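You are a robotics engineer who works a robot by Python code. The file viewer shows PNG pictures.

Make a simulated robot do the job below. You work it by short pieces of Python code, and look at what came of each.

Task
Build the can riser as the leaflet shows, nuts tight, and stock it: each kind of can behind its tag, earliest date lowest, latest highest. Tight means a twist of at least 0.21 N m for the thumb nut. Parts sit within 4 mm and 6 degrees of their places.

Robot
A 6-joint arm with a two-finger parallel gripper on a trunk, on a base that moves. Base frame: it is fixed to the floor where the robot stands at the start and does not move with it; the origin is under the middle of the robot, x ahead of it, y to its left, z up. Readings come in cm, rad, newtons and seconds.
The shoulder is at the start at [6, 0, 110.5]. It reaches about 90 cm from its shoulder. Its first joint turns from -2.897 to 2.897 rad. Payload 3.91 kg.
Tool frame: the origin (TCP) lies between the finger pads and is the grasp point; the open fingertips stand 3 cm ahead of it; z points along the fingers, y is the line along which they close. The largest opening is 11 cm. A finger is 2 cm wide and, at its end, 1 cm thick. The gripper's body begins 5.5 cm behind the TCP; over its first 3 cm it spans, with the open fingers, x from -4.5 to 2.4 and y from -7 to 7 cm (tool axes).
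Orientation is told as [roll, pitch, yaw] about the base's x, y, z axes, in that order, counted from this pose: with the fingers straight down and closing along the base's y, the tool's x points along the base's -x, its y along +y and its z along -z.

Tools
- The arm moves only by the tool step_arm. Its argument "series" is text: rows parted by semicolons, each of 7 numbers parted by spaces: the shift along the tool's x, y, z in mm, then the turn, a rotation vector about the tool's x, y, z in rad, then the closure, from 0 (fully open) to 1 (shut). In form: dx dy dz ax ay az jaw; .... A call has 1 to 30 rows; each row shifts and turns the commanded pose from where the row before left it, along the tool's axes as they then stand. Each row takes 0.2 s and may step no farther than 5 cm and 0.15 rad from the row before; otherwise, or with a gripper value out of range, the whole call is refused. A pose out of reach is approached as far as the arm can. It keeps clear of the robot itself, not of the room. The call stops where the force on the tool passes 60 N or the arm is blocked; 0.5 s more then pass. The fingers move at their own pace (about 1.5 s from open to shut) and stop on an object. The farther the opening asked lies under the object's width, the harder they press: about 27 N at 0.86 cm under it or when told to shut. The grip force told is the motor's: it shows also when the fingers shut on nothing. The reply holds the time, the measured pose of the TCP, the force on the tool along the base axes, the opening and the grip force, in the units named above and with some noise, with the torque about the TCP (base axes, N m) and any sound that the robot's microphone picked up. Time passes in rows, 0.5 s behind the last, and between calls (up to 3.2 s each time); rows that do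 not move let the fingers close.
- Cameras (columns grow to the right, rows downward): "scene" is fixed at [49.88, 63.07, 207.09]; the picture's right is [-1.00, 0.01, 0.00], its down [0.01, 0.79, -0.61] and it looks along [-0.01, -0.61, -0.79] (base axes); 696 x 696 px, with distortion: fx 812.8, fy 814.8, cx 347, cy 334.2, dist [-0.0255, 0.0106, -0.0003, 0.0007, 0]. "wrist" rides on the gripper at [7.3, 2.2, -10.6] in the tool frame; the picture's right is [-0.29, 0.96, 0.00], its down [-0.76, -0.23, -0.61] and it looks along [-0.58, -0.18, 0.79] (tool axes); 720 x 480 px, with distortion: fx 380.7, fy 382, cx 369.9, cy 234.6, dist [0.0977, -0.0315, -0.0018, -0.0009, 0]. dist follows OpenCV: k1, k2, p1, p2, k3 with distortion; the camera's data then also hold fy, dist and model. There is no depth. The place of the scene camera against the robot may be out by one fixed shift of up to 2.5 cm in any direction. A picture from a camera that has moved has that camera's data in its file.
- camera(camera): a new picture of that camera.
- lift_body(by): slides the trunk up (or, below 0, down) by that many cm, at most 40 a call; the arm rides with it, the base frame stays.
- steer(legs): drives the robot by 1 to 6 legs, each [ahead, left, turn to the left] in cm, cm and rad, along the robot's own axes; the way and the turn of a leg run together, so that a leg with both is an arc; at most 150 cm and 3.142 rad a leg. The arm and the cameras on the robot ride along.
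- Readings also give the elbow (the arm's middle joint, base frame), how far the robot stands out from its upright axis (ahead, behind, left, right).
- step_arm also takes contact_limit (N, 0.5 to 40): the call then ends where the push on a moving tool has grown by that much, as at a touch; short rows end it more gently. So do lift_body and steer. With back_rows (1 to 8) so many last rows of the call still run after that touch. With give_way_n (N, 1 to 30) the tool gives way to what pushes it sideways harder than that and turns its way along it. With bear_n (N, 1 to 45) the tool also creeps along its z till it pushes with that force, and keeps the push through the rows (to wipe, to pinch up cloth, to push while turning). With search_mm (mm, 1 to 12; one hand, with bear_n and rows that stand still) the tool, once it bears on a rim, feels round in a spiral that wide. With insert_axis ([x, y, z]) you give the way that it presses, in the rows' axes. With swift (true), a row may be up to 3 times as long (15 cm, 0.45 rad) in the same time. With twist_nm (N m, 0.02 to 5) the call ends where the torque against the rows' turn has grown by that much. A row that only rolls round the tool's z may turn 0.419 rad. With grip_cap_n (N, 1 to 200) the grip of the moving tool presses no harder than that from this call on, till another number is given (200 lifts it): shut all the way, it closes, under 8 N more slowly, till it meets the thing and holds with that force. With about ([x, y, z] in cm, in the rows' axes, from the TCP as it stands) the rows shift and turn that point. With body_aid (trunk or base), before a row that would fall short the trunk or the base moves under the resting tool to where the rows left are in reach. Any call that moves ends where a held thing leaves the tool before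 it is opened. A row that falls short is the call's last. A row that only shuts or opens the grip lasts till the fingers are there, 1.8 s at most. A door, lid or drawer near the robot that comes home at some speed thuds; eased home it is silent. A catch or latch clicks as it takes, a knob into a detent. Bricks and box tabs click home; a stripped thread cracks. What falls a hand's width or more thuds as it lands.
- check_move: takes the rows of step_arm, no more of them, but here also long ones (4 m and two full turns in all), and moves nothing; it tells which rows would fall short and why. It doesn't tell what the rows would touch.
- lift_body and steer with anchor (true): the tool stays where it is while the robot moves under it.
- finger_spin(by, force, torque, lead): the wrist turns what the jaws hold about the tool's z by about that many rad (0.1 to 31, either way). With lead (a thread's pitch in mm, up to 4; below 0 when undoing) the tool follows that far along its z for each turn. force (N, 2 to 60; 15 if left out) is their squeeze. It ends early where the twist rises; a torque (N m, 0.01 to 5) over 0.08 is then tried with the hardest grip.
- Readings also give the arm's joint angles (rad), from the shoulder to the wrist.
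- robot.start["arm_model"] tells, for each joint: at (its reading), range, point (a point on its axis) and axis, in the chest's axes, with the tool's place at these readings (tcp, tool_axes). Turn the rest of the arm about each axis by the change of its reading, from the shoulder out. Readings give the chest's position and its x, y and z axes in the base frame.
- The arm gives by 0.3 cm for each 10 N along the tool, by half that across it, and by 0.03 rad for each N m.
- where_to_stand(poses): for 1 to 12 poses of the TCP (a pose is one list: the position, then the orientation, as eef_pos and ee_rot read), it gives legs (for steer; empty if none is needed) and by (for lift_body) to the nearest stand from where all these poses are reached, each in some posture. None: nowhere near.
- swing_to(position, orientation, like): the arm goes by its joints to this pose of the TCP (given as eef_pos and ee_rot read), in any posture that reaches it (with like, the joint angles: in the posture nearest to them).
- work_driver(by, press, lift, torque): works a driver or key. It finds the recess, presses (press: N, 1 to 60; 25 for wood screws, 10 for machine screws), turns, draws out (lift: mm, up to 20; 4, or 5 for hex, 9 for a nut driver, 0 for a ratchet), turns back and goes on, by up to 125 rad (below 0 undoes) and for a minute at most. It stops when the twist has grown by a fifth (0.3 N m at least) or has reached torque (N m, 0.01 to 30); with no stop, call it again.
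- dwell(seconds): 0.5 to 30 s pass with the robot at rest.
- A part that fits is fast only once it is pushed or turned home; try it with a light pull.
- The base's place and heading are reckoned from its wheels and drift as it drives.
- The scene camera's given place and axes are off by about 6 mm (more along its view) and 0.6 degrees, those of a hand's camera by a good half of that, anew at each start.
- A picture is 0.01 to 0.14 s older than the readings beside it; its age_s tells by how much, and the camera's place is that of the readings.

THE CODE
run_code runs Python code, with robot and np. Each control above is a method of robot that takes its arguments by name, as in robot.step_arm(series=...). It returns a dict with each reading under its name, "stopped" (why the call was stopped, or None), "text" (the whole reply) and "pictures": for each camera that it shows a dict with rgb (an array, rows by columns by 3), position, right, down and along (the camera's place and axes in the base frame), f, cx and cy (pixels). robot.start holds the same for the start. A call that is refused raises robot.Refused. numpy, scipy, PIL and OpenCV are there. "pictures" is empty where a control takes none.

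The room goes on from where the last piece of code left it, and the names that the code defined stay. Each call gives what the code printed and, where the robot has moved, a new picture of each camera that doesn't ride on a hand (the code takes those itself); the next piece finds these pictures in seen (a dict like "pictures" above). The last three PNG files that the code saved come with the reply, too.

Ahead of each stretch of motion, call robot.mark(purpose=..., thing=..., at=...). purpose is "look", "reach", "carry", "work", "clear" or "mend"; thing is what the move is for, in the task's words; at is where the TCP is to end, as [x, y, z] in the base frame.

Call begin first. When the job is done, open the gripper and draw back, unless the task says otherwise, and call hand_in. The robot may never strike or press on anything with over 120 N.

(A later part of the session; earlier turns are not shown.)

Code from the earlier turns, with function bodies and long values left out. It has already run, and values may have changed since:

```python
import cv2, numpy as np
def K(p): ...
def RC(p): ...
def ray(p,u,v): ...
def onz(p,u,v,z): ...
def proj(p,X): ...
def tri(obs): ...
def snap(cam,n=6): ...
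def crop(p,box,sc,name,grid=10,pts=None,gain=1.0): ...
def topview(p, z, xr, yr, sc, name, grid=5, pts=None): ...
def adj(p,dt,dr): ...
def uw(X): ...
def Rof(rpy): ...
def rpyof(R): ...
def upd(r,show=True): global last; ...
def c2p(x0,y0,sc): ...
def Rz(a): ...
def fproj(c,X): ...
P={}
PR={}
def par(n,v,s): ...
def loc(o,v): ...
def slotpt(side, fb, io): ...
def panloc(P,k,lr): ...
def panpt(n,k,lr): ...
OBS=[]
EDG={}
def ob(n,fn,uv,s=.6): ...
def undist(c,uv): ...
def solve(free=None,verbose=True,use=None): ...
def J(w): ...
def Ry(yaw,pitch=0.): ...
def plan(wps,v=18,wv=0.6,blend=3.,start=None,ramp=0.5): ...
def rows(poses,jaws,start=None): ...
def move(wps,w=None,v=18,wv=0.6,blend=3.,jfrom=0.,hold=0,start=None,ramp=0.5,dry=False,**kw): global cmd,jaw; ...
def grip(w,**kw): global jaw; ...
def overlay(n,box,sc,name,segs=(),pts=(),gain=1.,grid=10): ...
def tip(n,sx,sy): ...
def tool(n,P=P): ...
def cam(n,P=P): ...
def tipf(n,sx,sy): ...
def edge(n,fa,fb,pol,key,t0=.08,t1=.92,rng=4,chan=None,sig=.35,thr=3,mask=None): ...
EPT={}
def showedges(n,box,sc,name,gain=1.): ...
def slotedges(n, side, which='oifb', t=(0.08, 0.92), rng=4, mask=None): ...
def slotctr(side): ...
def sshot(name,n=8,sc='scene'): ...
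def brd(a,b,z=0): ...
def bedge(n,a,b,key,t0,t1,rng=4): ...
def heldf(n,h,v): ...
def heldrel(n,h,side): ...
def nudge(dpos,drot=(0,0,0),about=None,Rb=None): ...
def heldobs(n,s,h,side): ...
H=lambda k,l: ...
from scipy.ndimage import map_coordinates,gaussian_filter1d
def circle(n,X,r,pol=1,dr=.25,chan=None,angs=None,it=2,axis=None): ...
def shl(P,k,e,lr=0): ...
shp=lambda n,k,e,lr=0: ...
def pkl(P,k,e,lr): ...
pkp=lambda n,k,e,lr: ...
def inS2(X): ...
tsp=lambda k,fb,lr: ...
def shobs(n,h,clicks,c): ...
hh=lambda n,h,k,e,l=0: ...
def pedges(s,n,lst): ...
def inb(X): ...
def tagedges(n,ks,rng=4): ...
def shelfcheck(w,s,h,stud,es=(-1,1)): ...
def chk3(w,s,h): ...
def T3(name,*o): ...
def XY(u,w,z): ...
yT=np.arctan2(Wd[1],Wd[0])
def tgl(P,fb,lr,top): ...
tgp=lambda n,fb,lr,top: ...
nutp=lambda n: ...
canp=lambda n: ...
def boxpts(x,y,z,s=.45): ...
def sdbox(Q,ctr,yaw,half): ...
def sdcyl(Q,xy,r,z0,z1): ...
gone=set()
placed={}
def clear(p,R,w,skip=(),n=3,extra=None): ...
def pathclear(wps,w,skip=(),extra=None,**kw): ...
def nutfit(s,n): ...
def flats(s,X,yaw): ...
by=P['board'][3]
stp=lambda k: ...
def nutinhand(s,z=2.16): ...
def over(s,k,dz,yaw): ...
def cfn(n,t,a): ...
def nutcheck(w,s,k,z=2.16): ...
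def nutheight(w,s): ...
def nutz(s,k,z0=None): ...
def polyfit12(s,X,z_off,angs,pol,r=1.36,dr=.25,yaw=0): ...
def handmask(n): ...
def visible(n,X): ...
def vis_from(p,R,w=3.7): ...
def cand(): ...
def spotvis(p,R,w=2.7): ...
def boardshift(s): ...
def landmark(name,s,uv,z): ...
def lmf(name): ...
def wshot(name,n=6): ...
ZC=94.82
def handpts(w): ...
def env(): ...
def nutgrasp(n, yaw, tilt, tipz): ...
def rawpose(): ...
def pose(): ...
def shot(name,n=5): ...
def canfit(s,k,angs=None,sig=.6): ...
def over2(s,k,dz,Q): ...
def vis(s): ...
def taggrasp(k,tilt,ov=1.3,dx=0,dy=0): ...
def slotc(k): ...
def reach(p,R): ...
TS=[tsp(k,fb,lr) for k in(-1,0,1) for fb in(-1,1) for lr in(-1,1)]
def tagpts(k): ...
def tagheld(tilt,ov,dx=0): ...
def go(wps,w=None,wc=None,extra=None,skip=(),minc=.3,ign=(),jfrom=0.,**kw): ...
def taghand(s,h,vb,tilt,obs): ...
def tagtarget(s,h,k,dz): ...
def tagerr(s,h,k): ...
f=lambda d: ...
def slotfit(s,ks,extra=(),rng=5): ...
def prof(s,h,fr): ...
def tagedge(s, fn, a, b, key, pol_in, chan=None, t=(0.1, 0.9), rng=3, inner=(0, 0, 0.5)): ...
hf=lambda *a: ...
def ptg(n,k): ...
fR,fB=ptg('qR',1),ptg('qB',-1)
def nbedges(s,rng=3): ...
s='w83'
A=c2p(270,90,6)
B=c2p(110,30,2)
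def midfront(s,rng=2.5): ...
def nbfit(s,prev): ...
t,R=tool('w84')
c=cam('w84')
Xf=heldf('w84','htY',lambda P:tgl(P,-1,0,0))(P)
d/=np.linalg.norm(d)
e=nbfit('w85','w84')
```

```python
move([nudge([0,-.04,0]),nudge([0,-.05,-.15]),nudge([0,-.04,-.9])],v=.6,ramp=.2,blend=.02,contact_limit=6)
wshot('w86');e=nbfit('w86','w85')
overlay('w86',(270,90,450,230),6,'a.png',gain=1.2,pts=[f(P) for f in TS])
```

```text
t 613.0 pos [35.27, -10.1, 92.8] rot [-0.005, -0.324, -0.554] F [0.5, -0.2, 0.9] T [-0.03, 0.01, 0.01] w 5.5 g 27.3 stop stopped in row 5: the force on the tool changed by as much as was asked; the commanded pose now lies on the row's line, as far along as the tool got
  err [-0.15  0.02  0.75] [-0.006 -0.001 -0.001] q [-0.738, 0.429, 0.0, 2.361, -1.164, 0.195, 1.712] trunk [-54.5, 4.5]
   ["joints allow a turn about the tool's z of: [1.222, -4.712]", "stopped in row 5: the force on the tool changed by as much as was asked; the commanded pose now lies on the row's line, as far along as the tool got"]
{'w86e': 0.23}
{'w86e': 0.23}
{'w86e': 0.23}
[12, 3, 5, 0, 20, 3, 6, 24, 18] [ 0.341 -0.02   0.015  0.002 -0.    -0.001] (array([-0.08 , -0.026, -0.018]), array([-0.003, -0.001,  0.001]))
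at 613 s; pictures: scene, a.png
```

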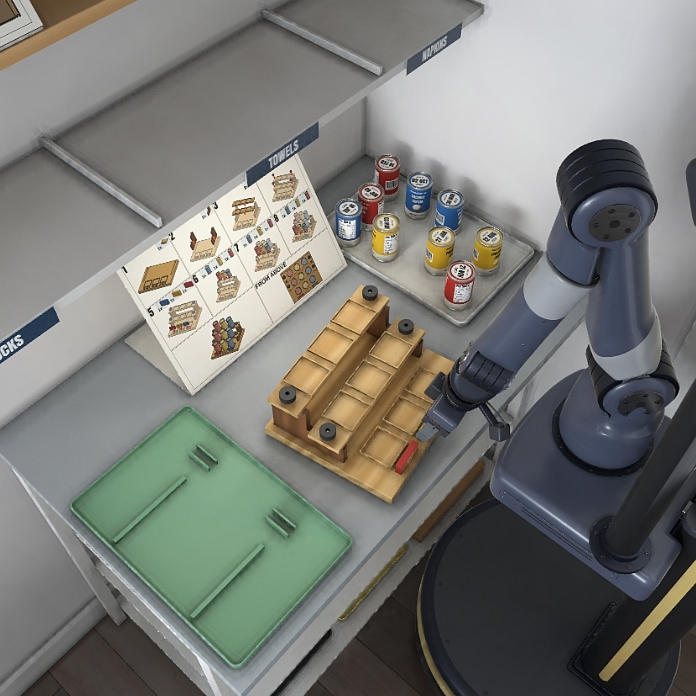

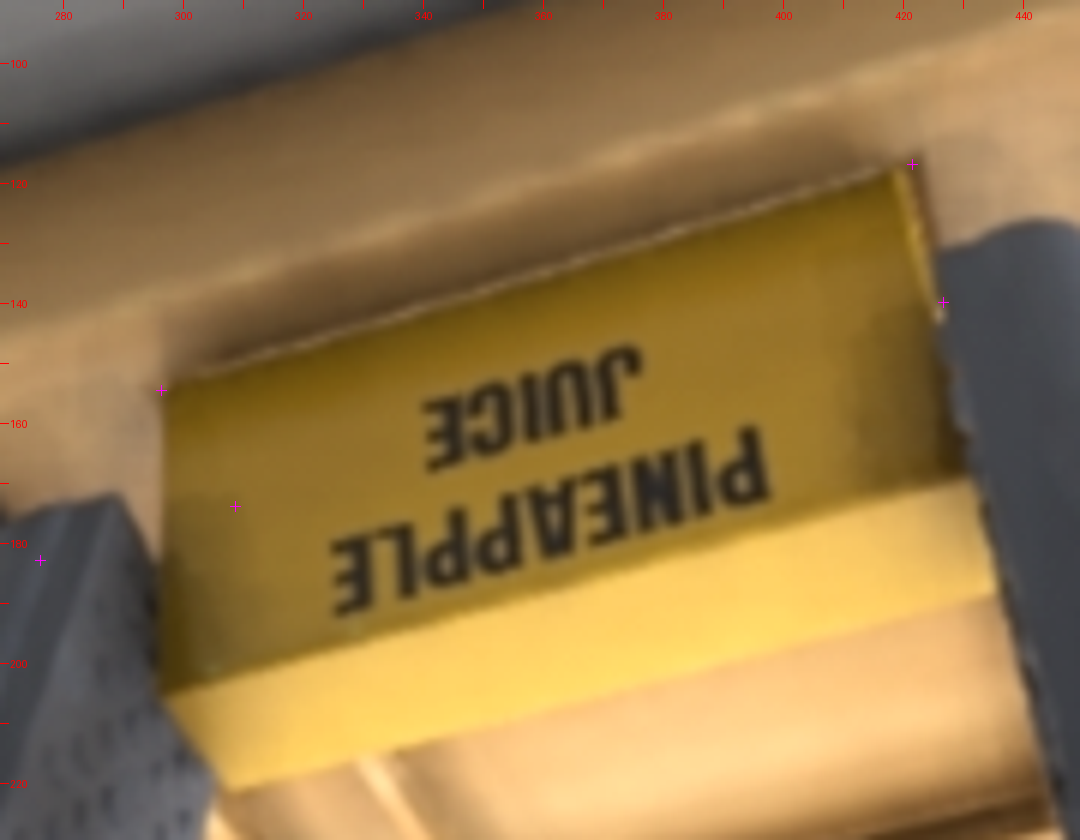

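```python
move([nudge([.03,.035,-.02]),nudge([.045,.06,-.07]),nudge([.05,.06,-.2]),nudge([.05,.05,-.85])],v=.3,ramp=.2,blend=.01,contact_limit=8)
wshot('w87');e=nbfit('w87','w86')
overlay('w87',(270,90,450,230),6,'a.png',gain=1.2,pts=[f(P) for f in TS])
```

```text
t 614.6 pos [35.31, -10.05, 92.79] rot [-0.005, -0.324, -0.554] F [-0.8, -0.2, 0.3] T [-0.03, -0.02, 0.01] w 5.5 g 27.1 stop stopped in row 5: the force on the tool changed by as much as was asked; the commanded pose now lies on the row's line, as far along as the tool got
  err [-0.03  0.03  0.84] [0. 0. 0.] q [-0.74, 0.429, 0.0, 2.361, -1.162, 0.195, 1.714] trunk [-54.5, 4.5]
   ["joints allow a turn about the tool's z of: [1.222, -4.712]", "stopped in row 5: the force on the tool changed by as much as was asked; the commanded pose now lies on the row's line, as far along as the tool got"]
{'w87e': 0.25}
{'w87e': 0.25}
{'w87e': 0.25}
[12, 3, 5, 0, 20, 3, 6, 24, 18] [ 0.352 -0.022  0.013  0.002 -0.    -0.001] (array([-0.063,  0.043, -0.03 ]), array([-0.003, -0.001,  0.001]))
at 615 s; pictures: scene, a.png
```

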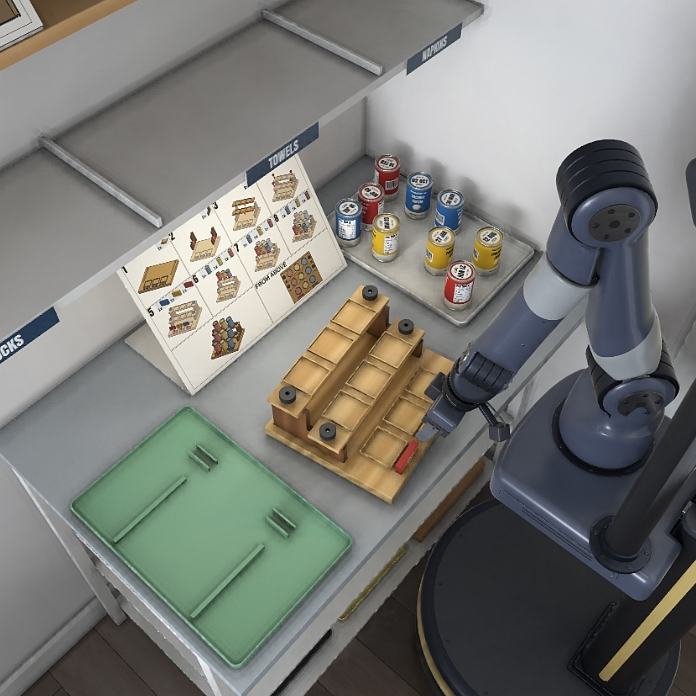

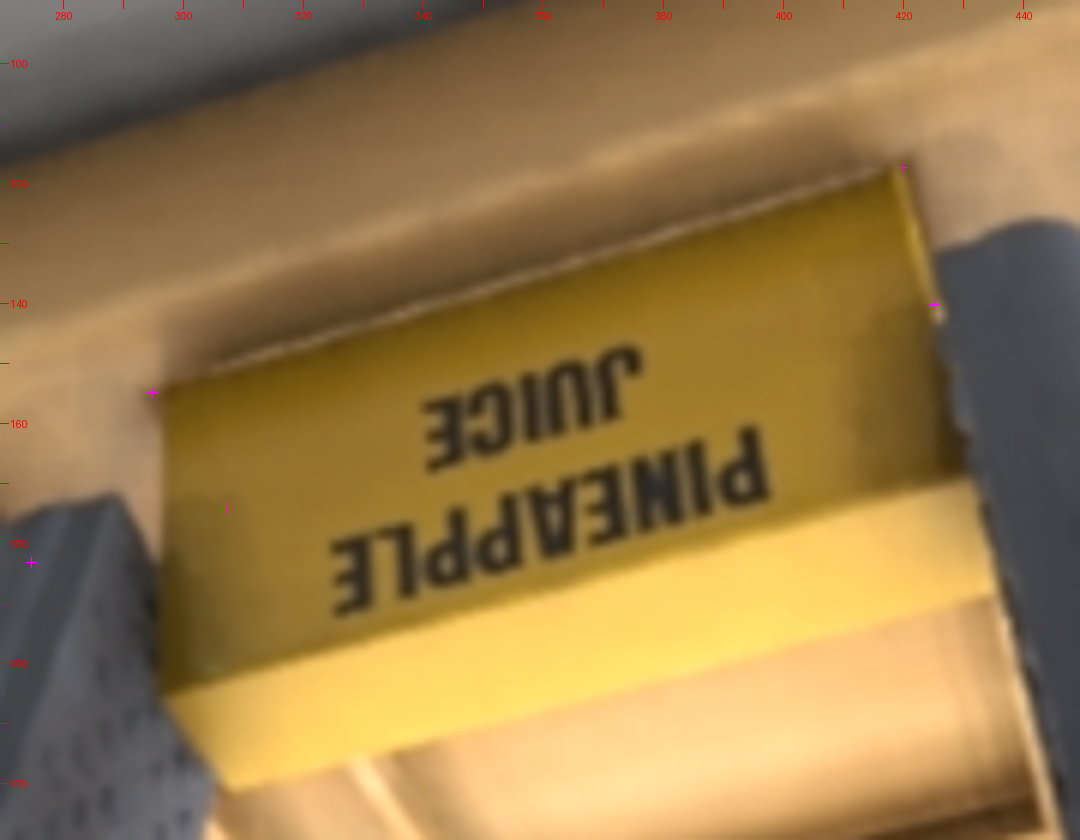

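```python
move([nudge([.03,-.005,-.1]),nudge([.03,-.005,-.8])],v=.8,ramp=.2,blend=.01,contact_limit=7)
wshot('w88');e=nbfit('w88','w87')
overlay('w88',(270,90,450,230),6,'a.png',gain=1.2,pts=[f(P) for f in TS])
```

```text
t 616.3 pos [35.62, -10.16, 92.03] rot [-0.006, -0.324, -0.554] F [-1.4, -2.2, 0.0] T [-0.05, -0.01, 0.04] w 5.5 g 27.3 stop None
  err [ 0.29 -0.09  0.04] [-0.001  0.001 -0.   ] q [-0.738, 0.466, 0.0, 2.358, -1.332, 0.187, 1.883] trunk [-54.5, 4.5]
   ["joints allow a turn about the tool's z of: [1.047, -4.887]"]
{'w88e': 0.72}
{'w88e': 0.61}
{'w88e': 0.61}
[12, 3, 5, 0, 20, 3, 6, 24, 18] [ 0.13   0.015  0.057  0.001 -0.001 -0.   ] (array([ 0.058,  0.015, -0.744]), array([-0.005, -0.002,  0.001]))
at 616 s; pictures: scene, a.png
```

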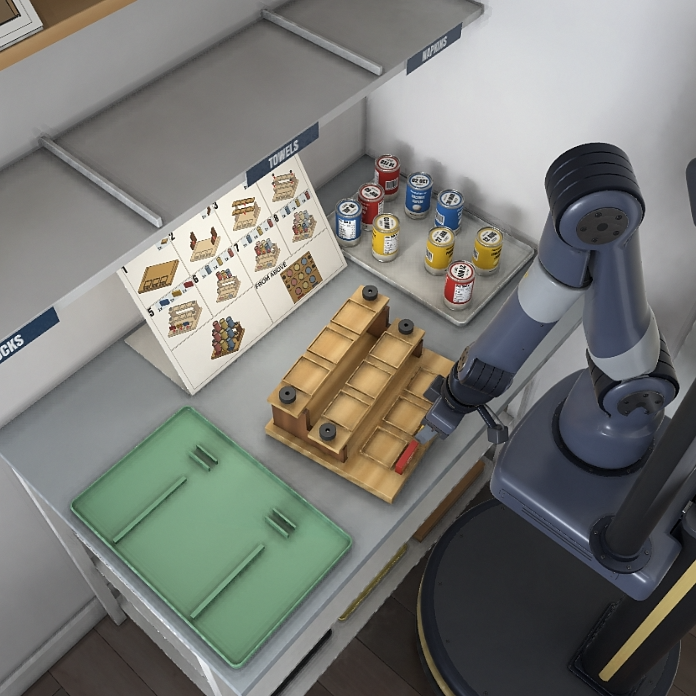

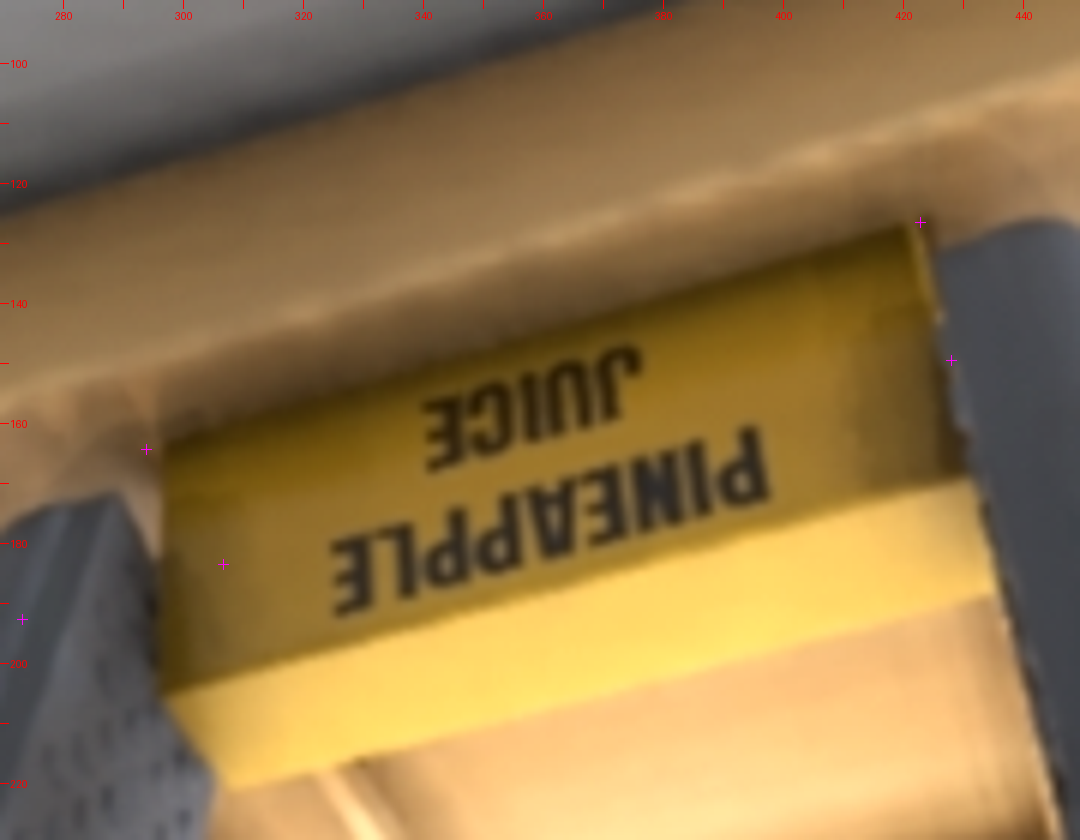

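```python
placed['tY']=lambda Q:sdbox(Q,slotc(0)+[0,0,.82],by,np.array([.55,2.78,1.43]))
s='w53'
pin=[loc(P['loS'],[7.391+e*h,lr*h,.493]) for e in(-1,1) for lr in(-1,1) for h in(2.995,2.745)]
overlay(s,(385,0,625,200),5,'a.png',pts=pin,gain=1.)
s='w71';c=cam(s)
ang=np.radians(np.arange(0,360,15))
def ring(xy,z,r): return [np.r_[xy[0]+r*np.cos(a),xy[1]+r*np.sin(a),z] for a in ang]
overlay('w66',(0,0,280,270),4,'b.png',pts=ring(P['Y_jan'],86.25,2.65)+ring(P['Y_jan'],94.7,2.65),gain=1.)
```

```text
at 616 s; pictures: a.png, b.png
```

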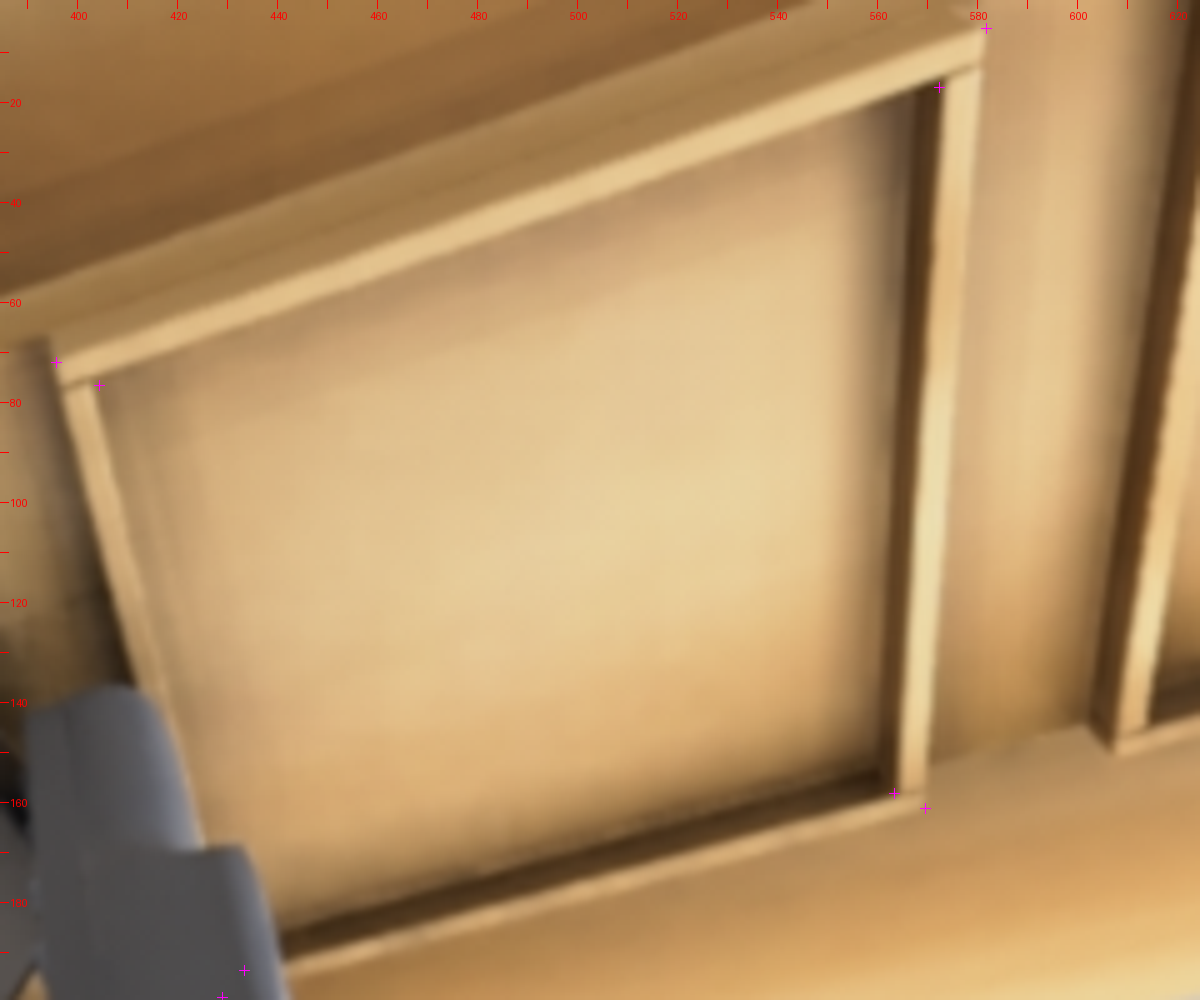

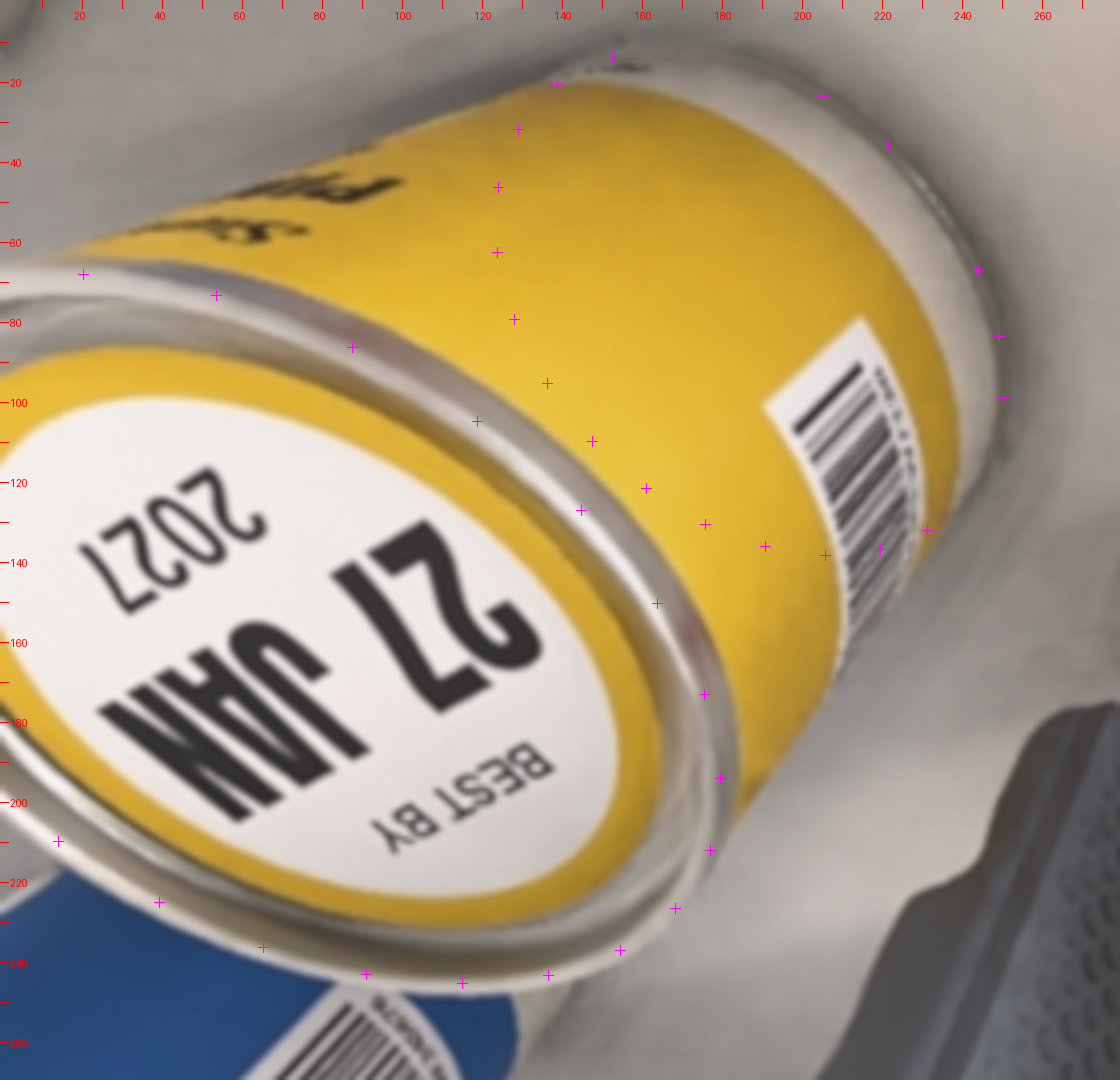

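```python
from matplotlib.path import Path as MPath
```

```text
Traceback (most recent call last):
  File "code167", line 1, in <module>
    from matplotlib.path import Path as MPath
ModuleNotFoundError: No module named 'matplotlib'
at 616 s; pictures: none, as the robot has not moved
```

```python
par('bdS',np.r_[loc(P['board'],[-11.28,0,0]),by-np.pi/2],[.1,.1,.01,.01])
par('rim',[.2],[.05])
BODY=np.array([[75,332],[620,208],[702,292],[720,300],[720,480],[0,480],[10,420]],np.float32)
stock={}   # name -> (xy, z0)
def occl(s,X,row,w,held):
    c=cam(s);t,R=tool(s);uv=fproj(c,X);d=X-c['position'];L=np.linalg.norm(d,axis=1)
    ok=(uv[:,0]>8)&(uv[:,0]<712)&(uv[:,1]>8)&(uv[:,1]<470)&((d@c['along'])>.6*L)
    ok&=np.array([cv2.pointPolygonTest(BODY,(float(a),float(b)),False)<0 for a,b in uv])
    lam=np.linspace(.15,.985,70);Q=(c['position']+d[:,None]*lam[None,:,None]).reshape(-1,3);T=(Q-t)@R
    hit=(abs(T[:,0])<1.25)&(abs(T[:,1])>w/2-.2)&(abs(T[:,1])<w/2+np.where(T[:,2]>.3,1.35,1.85))&(T[:,2]<3.3)
    if held is not None: hit|=sdcyl(Q,held[:2],2.95,held[2]-.1,held[2]+8.9)<0
    E=env()
    for k,f in E.items():
        if k.startswith('p_'): hit|=f(Q)<.2
        if (k in('high','high2') and row!='hiS') or (k in('low','low2') and row=='bdS'): hit|=f(Q)<.15
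    return ok&~hit.reshape(len(X),-1).any(1)
def rimsegs(row):
    out=[]
    for k in(-1,0,1):
        for ax in(0,1):
            for sg in(-1,1): out.append((k,ax,sg))
    return out
def rimpt(P,row,k,ax,sg,off,t):
    pi,ph,pw,rh=P['pock'];n=sg*(ph-off);v=[k*pi+n,t,rh] if ax==0 else [k*pi+t,n,rh];return loc(P[row],v)
def pocketfit(s,row,w,held=None,init=None,free=(),show=None):
    nn='n_'+s
    if init is not None: P[nn][:3]=init
    for k in [k for k in EDG if k[0]==s]: EDG.pop(k)
    ts=np.linspace(-2.5,2.5,11);S=rimsegs(row);img=gaussian_filter(np.log(cam(s)['rgb'].astype(float)[...,:2].mean(2)+10),.6)
    X=[np.array([rimpt(P,row,*a,o,t) for a in S for t in ts]) for o in(.1,-.1,.3)]
    hv=None if held is None else tool(s)[0]+tool(s)[1]@held
    ok=occl(s,X[0],row,w,hv);c=cam(s);best=(-9,None)
    for dz in(-.2,0,.2):
      for dx in np.arange(-.6,.61,.05):
        for dy in np.arange(-.6,.61,.05):
            I=[map_coordinates(img,fproj(c,x[ok]-[dx,dy,dz]).T[::-1],order=1,mode='nearest') for x in X]
            sc=np.clip(I[0]-(I[1]+I[2])/2,-.25,.25).mean()+.5*np.clip(I[0]-np.maximum(I[1],I[2]),-.15,.15).mean()
            if sc>best[0]: best=(sc,np.array([dx,dy,dz]))
    P[nn][:3]+=best[1];PR[nn]=(np.r_[P[nn][:2],0,0,0,0],np.array([.3,.3,.13,.002,.002,.002]))
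    for it in range(3):
        hv=None if held is None else tool(s)[0]+tool(s)[1]@held;c=cam(s);cnt=0
        for a in S:
            Xs=np.array([rimpt(P,row,*a,.1,t) for t in np.linspace(-2.6,2.6,27)]);o_=occl(s,Xs,row,w,hv);U_=fproj(c,Xs)
            if o_.sum()<4:
                for j in(0,1): EDG.pop((s,('rim',a,j)),None);EPT.pop((s,('rim',a,j)),None)
                continue
            mask=lambda u,U_=U_,o_=o_:o_[np.argmin(np.linalg.norm(U_-u,axis=1))]
            for j in(0,1):
                fa=lambda P,a=a,j=j:rimpt(P,row,*a,j*P['rim'][0],-2.6);fb=lambda P,a=a,j=j:rimpt(P,row,*a,j*P['rim'][0],2.6)
                u=fproj(c,np.array([rimpt(P,row,*a,j*.2,0),rimpt(P,row,*a,j*.2,.05),rimpt(P,row,*a,.1,0)]));d=u[1]-u[0]
                pol=np.sign(np.array([-d[1],d[0]])@(u[2]-u[0]));EPT.pop((s,('rim',a,j)),None)
                cnt+=edge(s,fa,fb,pol,('rim',a,j),.02,.98,rng=2 if it==0 else 1.5,chan=[.5,.5,0],thr=4,mask=mask,sig=.4)
        import io,contextlib
        b=io.StringIO()
        with contextlib.redirect_stdout(b): solve(free=[nn]+list(free),use=[s],verbose=True)
    print('score %.3f'%best[0],best[1],cnt,'pts',b.getvalue().strip().replace('\n',' | '))
    if show: crop(cam(s),(0,0,720,330),2,show,pts=np.concatenate([v for k,v in EPT.items() if k[0]==s and k in EDG]),grid=0)
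from scipy.ndimage import gaussian_filter
keepO=list(OBS);keepN={s:P['n_'+s].copy() for s in('w53','w60','w68')};keepE=dict(EDG)
OBS[:]=[o for o in OBS if o[0] not in keepN]
for s,row,w,fn in(('w53','loS',2.7,None),('w60','loS',2.6,'a.png'),('w68','bdS',5.5,'b.png')):
    print(s,keepN[s][:3].round(3));P['n_'+s][:]=0;pocketfit(s,row,w,free=['rim'],show=fn)
OBS[:]=keepO
```

```text
w53 [ 0.147 -0.025 -0.001]
score 0.313 [ 0.15 -0.05  0.  ] 225 pts n_w53 [0.2034, -0.032, -0.0334, 0.0005, -0.0002, -0.0018] +- [0.011 0.01  0.02  0.002 0.002 0.001] | rim [0.2124] +- [0.004] | {'w53e': 0.19}
w60 [ 0.127  0.023 -0.01 ]
score 0.272 [0.15 0.05 0.  ] 323 pts n_w60 [0.1292, -0.027, -0.0574, 0.0017, -0.0017, 0.0005] +- [0.018 0.011 0.029 0.001 0.002 0.001] | rim [0.208] +- [0.004] | {'w60e': 0.28}
w68 [ 0.408 -0.073  0.174]
score 0.240 [ 0.4  -0.15  0.  ] 142 pts n_w68 [0.4228, -0.0951, 0.0927, 0.0014, 0.0003, -0.0025] +- [0.025 0.016 0.03  0.001 0.002 0.001] | rim [0.2261] +- [0.005] | {'w68e': 0.22}
at 616 s; pictures: a.png, b.png
```

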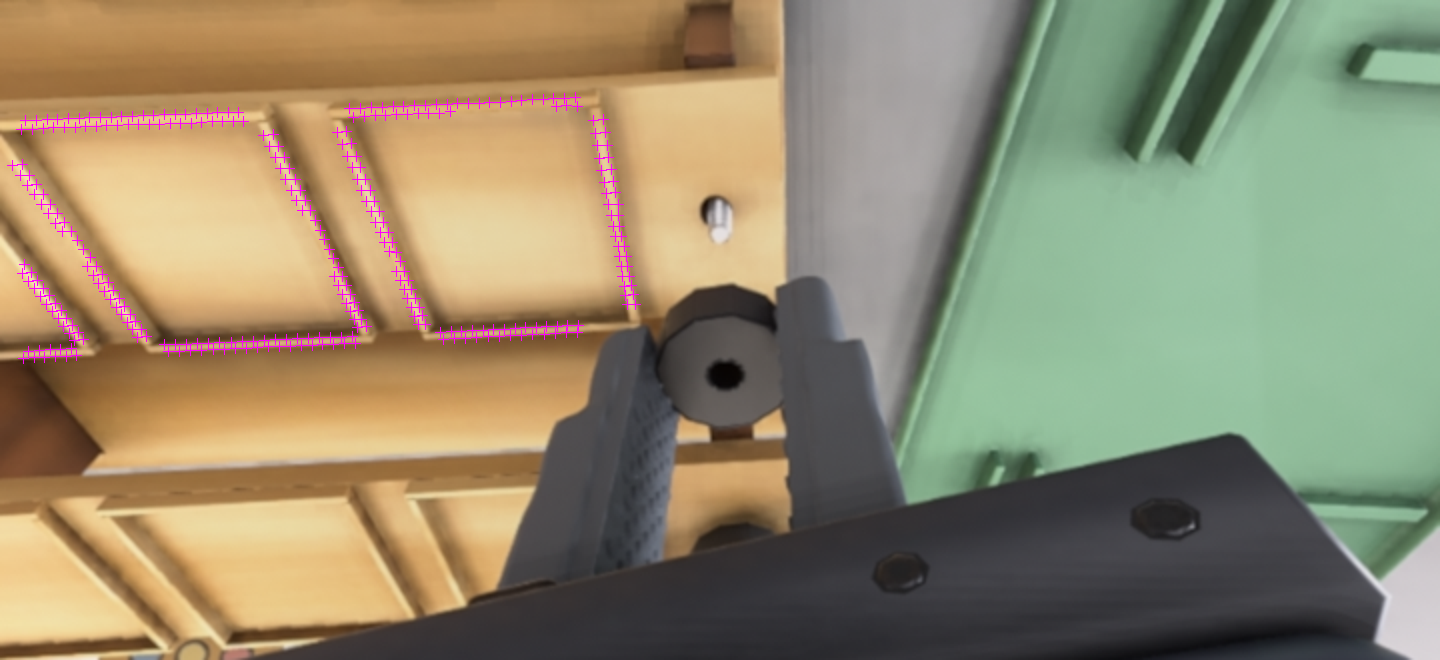

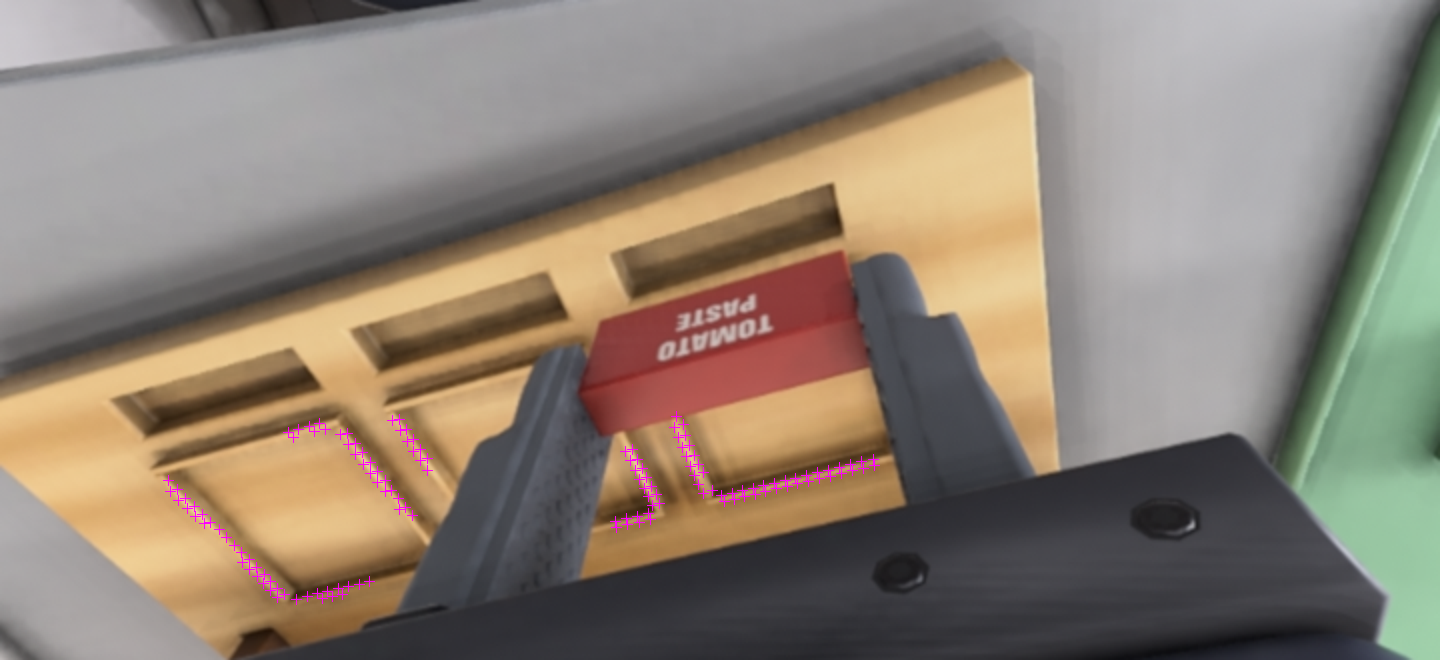

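```python
P['rim'][:]=.21
for s in keepN: P['n_'+s]=keepN[s]
print(ZC);HC=8.6
def cangrasp(k,yaw,tilt,ov=2.7):
    R=Ry(yaw,-tilt);return np.r_[P[k],94.8-ov+1.45*np.cos(tilt)]-R@[0,0,1.6],R
pg,Rg=cangrasp('R_nov',yT+.1,0,3.0)
robot.mark(purpose='clear',thing='yellow tag',at=[round(float(x),1) for x in pose()[0]+[0,0,4]])
grip(6.1)
t,R=pose()
wps=[(t+R@[0,0,-1]+[0,0,3.5],R),(XY(4,38,101),Ry(by,-.14)),(pg+XY(2,-2,6),Rg),(pg+[0,0,4],Rg)]
robot.mark(purpose='reach',thing='red can, 21 NOV',at=[round(float(x),1) for x in pg])
r=go(wps,w=7.2,jfrom=.3,v=16,wv=.5,blend=2.,ramp=.7,ign=[('tip','p_tB'),('tip','p_tR'),('tip','p_tY')],minc=.6)
def lid(s,k,z=None):
    X=canp(k)(P) if z is None else z
    for it in range(2): X,r_,e=circle(s,X,1.9,pol=-1,dr=.45 if it==0 else .2,chan=[1,0,0] if k[0]=='B' else [0,0,1],it=2)
    return X,r_,e
if r:
    wshot('w89');sshot('s68')
    X,r_,e=lid('w89','R_nov');print(X-canp('R_nov')(P),r_,e)
    overlay('w89',(0,0,720,480),1,'a.png',pts=[X],grid=0)
    overlay('s68',(350,360,490,500),6,'b.png',gain=1.2)
```

```text
94.82
t 617.0 pos [35.49, -10.03, 91.97] rot [-0.006, -0.324, -0.554] F [-0.5, 0.3, -0.4] T [0.0, 0.04, 0.03] w 6.07 g 0.1 stop None
16 rows [(0.24, ('tip', 'p_tY'), 0), (0.41, ('tip', 'p_tR'), 0), (0.44, ('tip', 'p_tB'), 0), (1.22, ('tip', 'board'), 0), (1.32, ('tip', 'R_nov'), 15)]
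t 621.3 pos [29.63, -41.23, 98.69] rot [0.006, -0.005, -0.608] F [-0.8, 0.3, -0.5] T [0.03, 0.02, -0.01] w 7.18 g 0.1 stop None
  err [ 0.18 -0.17 -0.16] [ 0.002 -0.007  0.001] q [0.314, 0.541, 0.0, 1.737, 0.01, 0.862, -0.424] trunk [-54.5, 4.5]
   ["joints allow a turn about the tool's z of: [3.316, -2.443]"]
[ 0.023 -0.013  0.   ] 1.9177645639525698 0.004216658470181704
at 621 s; pictures: scene, a.png, b.png
```

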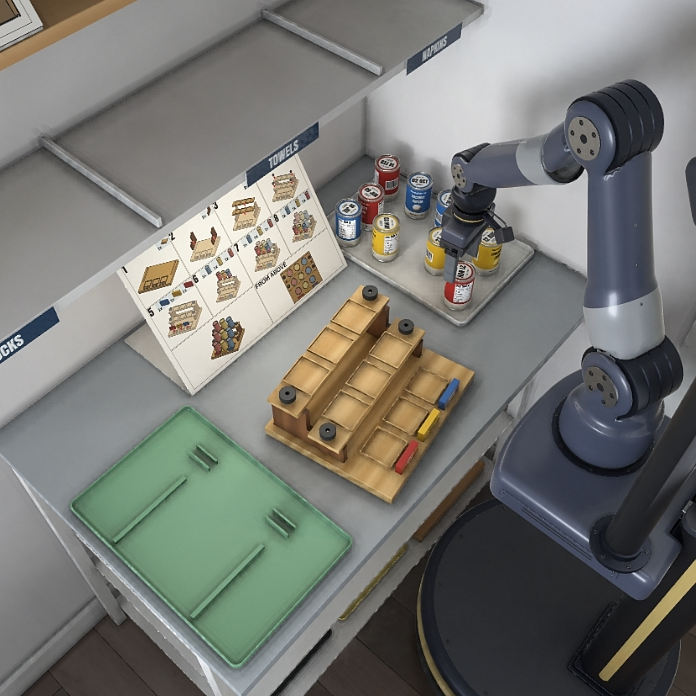

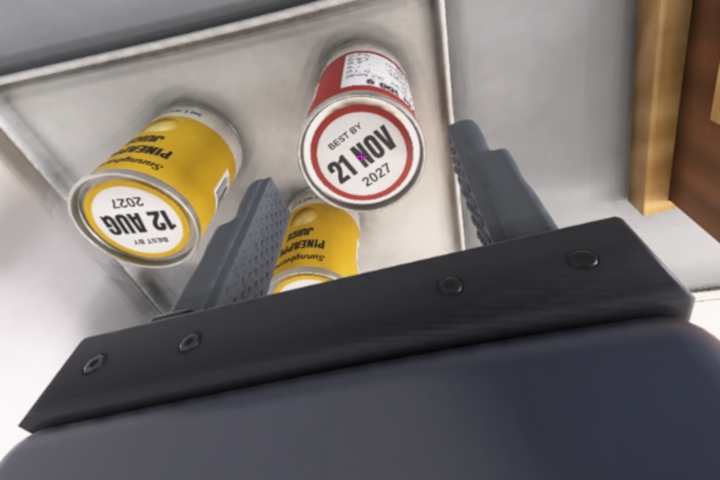

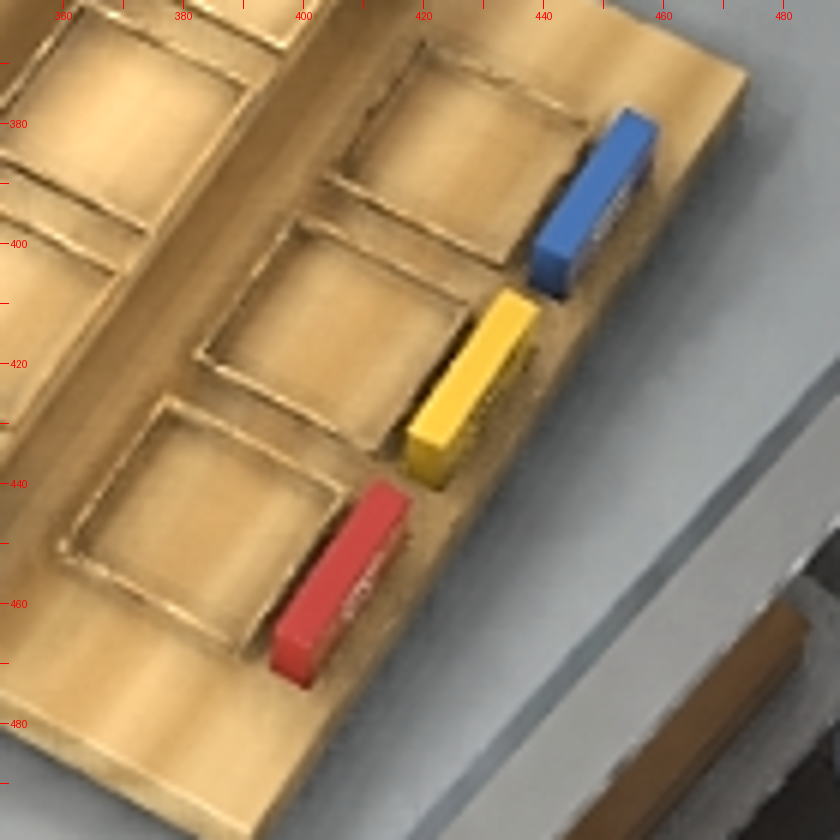

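```python
def takecan(s,k,pg,Rg):
    X,r_,e=lid(s,k);c=cam(s)
    d=X-canp(k)(P);d[2]=0
    assert np.linalg.norm(d)<.8 and abs(r_-1.905)<.06,(d,r_,e)
    t,R=pose();tg=pg+d
    move([(tg+[0,0,(t-tg)[2]*.62],Rg),(tg,Rg)],v=6,ramp=.3,blend=1.)
    grip(0)
takecan('w89','R_nov',pg,Rg)
wshot('w90')
X,r_,e=lid('w90','R_nov');t,R=tool('w90');print(R.T@(X-t),r_,e)
overlay('w90',(0,0,720,480),1,'a.png',pts=[X],grid=0)
```

```text
t 622.7 pos [29.43, -41.01, 95.0] rot [0.001, 0.003, -0.609] F [0.1, 0.0, -0.1] T [0.03, -0.01, -0.02] w 7.18 g 0.0 stop None
  err [-0.04  0.06  0.15] [0.003 0.002 0.   ] q [0.309, 0.618, 0.0, 1.763, 0.0, 0.764, -0.412] trunk [-54.5, 4.5]
   ["joints allow a turn about the tool's z of: [3.316, -2.618]"]
t 624.0 pos [29.43, -41.03, 94.97] rot [0.001, 0.003, -0.609] F [0.6, -0.2, 1.6] T [0.05, -0.04, -0.04] w 5.22 g 27.1 stop None
[-0.007 -0.04   0.401] 1.9247657268541245 0.003531621068544507
at 624 s; pictures: scene, a.png
```

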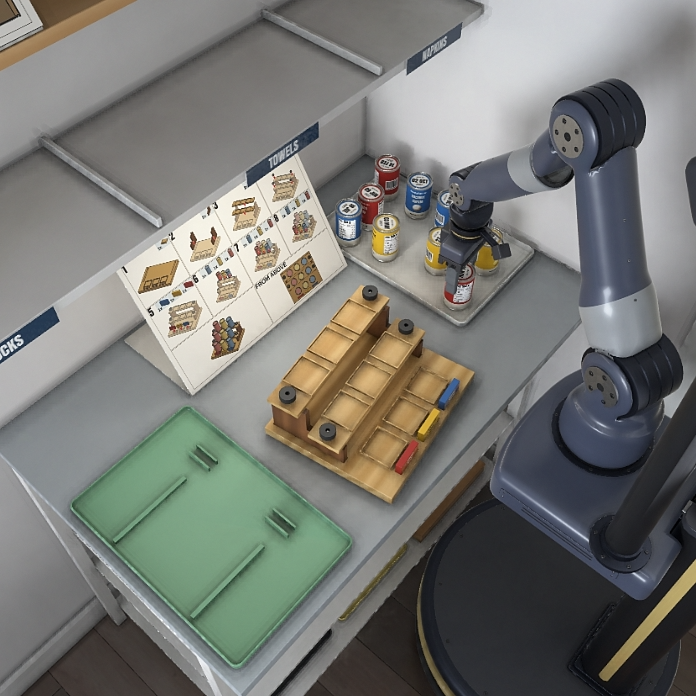

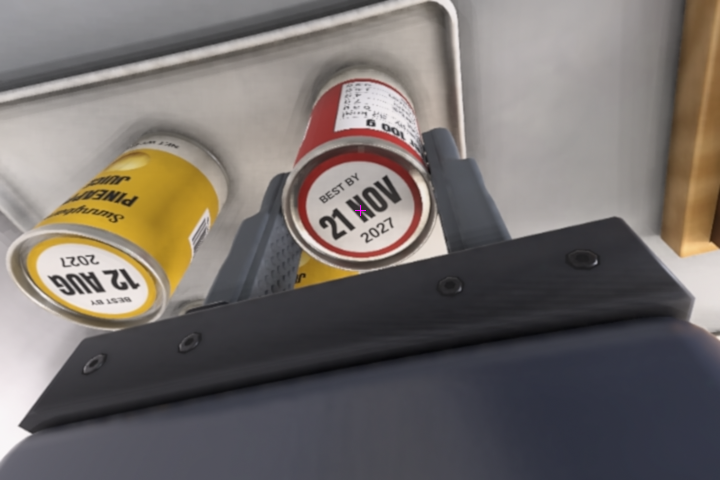

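```python
def canheld(vb,Rg):
    up=Rg.T@[0,0,1.];e1=np.cross([0,1.,0],up);e1/=np.linalg.norm(e1);e2=np.cross(up,e1)
    a=np.linspace(0,2*np.pi,28,endpoint=False)
    return np.array([vb+up*h+r*(np.cos(q)*e1+np.sin(q)*e2) for q in a for h,r in [(h,2.7) for h in np.linspace(0,8.6,12)]+[(0,2),(0,1.2),(0,.4)]])
def pk(row,k): return loc(P[row],[k*P['pock'][0],0,0])
def inhand(s,k):
    X,r_,e=lid(s,k);t,R=tool(s);o=cam(s)['position'];X=o+(X-o)*1.915/r_
    v=R.T@(X-[0,0,8.38]-t);v[1]=-.015;print('lid r',round(r_,3),round(e,3),'bottom in tool',v.round(2));return v,R
gone.add('R_nov')
vb,Rp=inhand('w90','R_nov');CH=canheld(vb,Rp)
Q=Ry(by);hov=pk('hiS',-1)+[-.15,0,.5+.8]-Q@vb
t,R=pose();print(uw(hov))
wps=[(t+[0,0,4],R),(XY(-3,48,107),Q),(XY(12,49,109.3),Q),(hov+[0,0,1.5]+XY(-1.5,-.5,0),Q),(hov,Q)]
robot.mark(purpose='carry',thing='red can, 21 NOV',at=[round(float(x),1) for x in hov-[0,0,1.3]])
r=go(wps,extra=CH,v=16,wv=.6,blend=3,ramp=.7,minc=.5)
if r:
    wshot('w91');pocketfit('w91','hiS',5.3,held=vb,show='b.png')
    overlay('w91',(270,30,450,170),6,'a.png',gain=1.)
```

```text
lid r 1.925 0.004 bottom in tool [ 0.   -0.02  8.72]
[ 25.885  52.706 107.305]
18 rows [(0.77, ('held', 'high'), 17), (1.24, ('held', 'p_nut_hL'), 17), (1.27, ('held', 'high2'), 17), (1.34, ('held', 'rimF'), 0), (1.85, ('held', 'rimL'), 0)]
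t 628.8 pos [57.09, -14.64, 107.16] rot [-0.004, -0.003, -0.561] F [-0.3, -0.4, -2.0] T [0.01, 0.02, 0.02] w 5.22 g 27.0 stop None
  err [-0.02  0.05 -0.15] [-0.005 -0.    -0.006] q [-0.56, 0.607, 0.0, 1.312, -0.005, 1.218, 0.41] trunk [-54.5, 4.5]
   ["joints allow a turn about the tool's z of: [2.618, -3.316]"]
score 0.257 [ 0.3  -0.05 -0.2 ] 253 pts n_w91 [0.2949, -0.0171, -0.0938, 0.0014, -0.0011, -0.0003] +- [0.017 0.012 0.023 0.001 0.002 0.001] | {'w91e': 0.23}
at 629 s; pictures: scene, b.png, a.png
```

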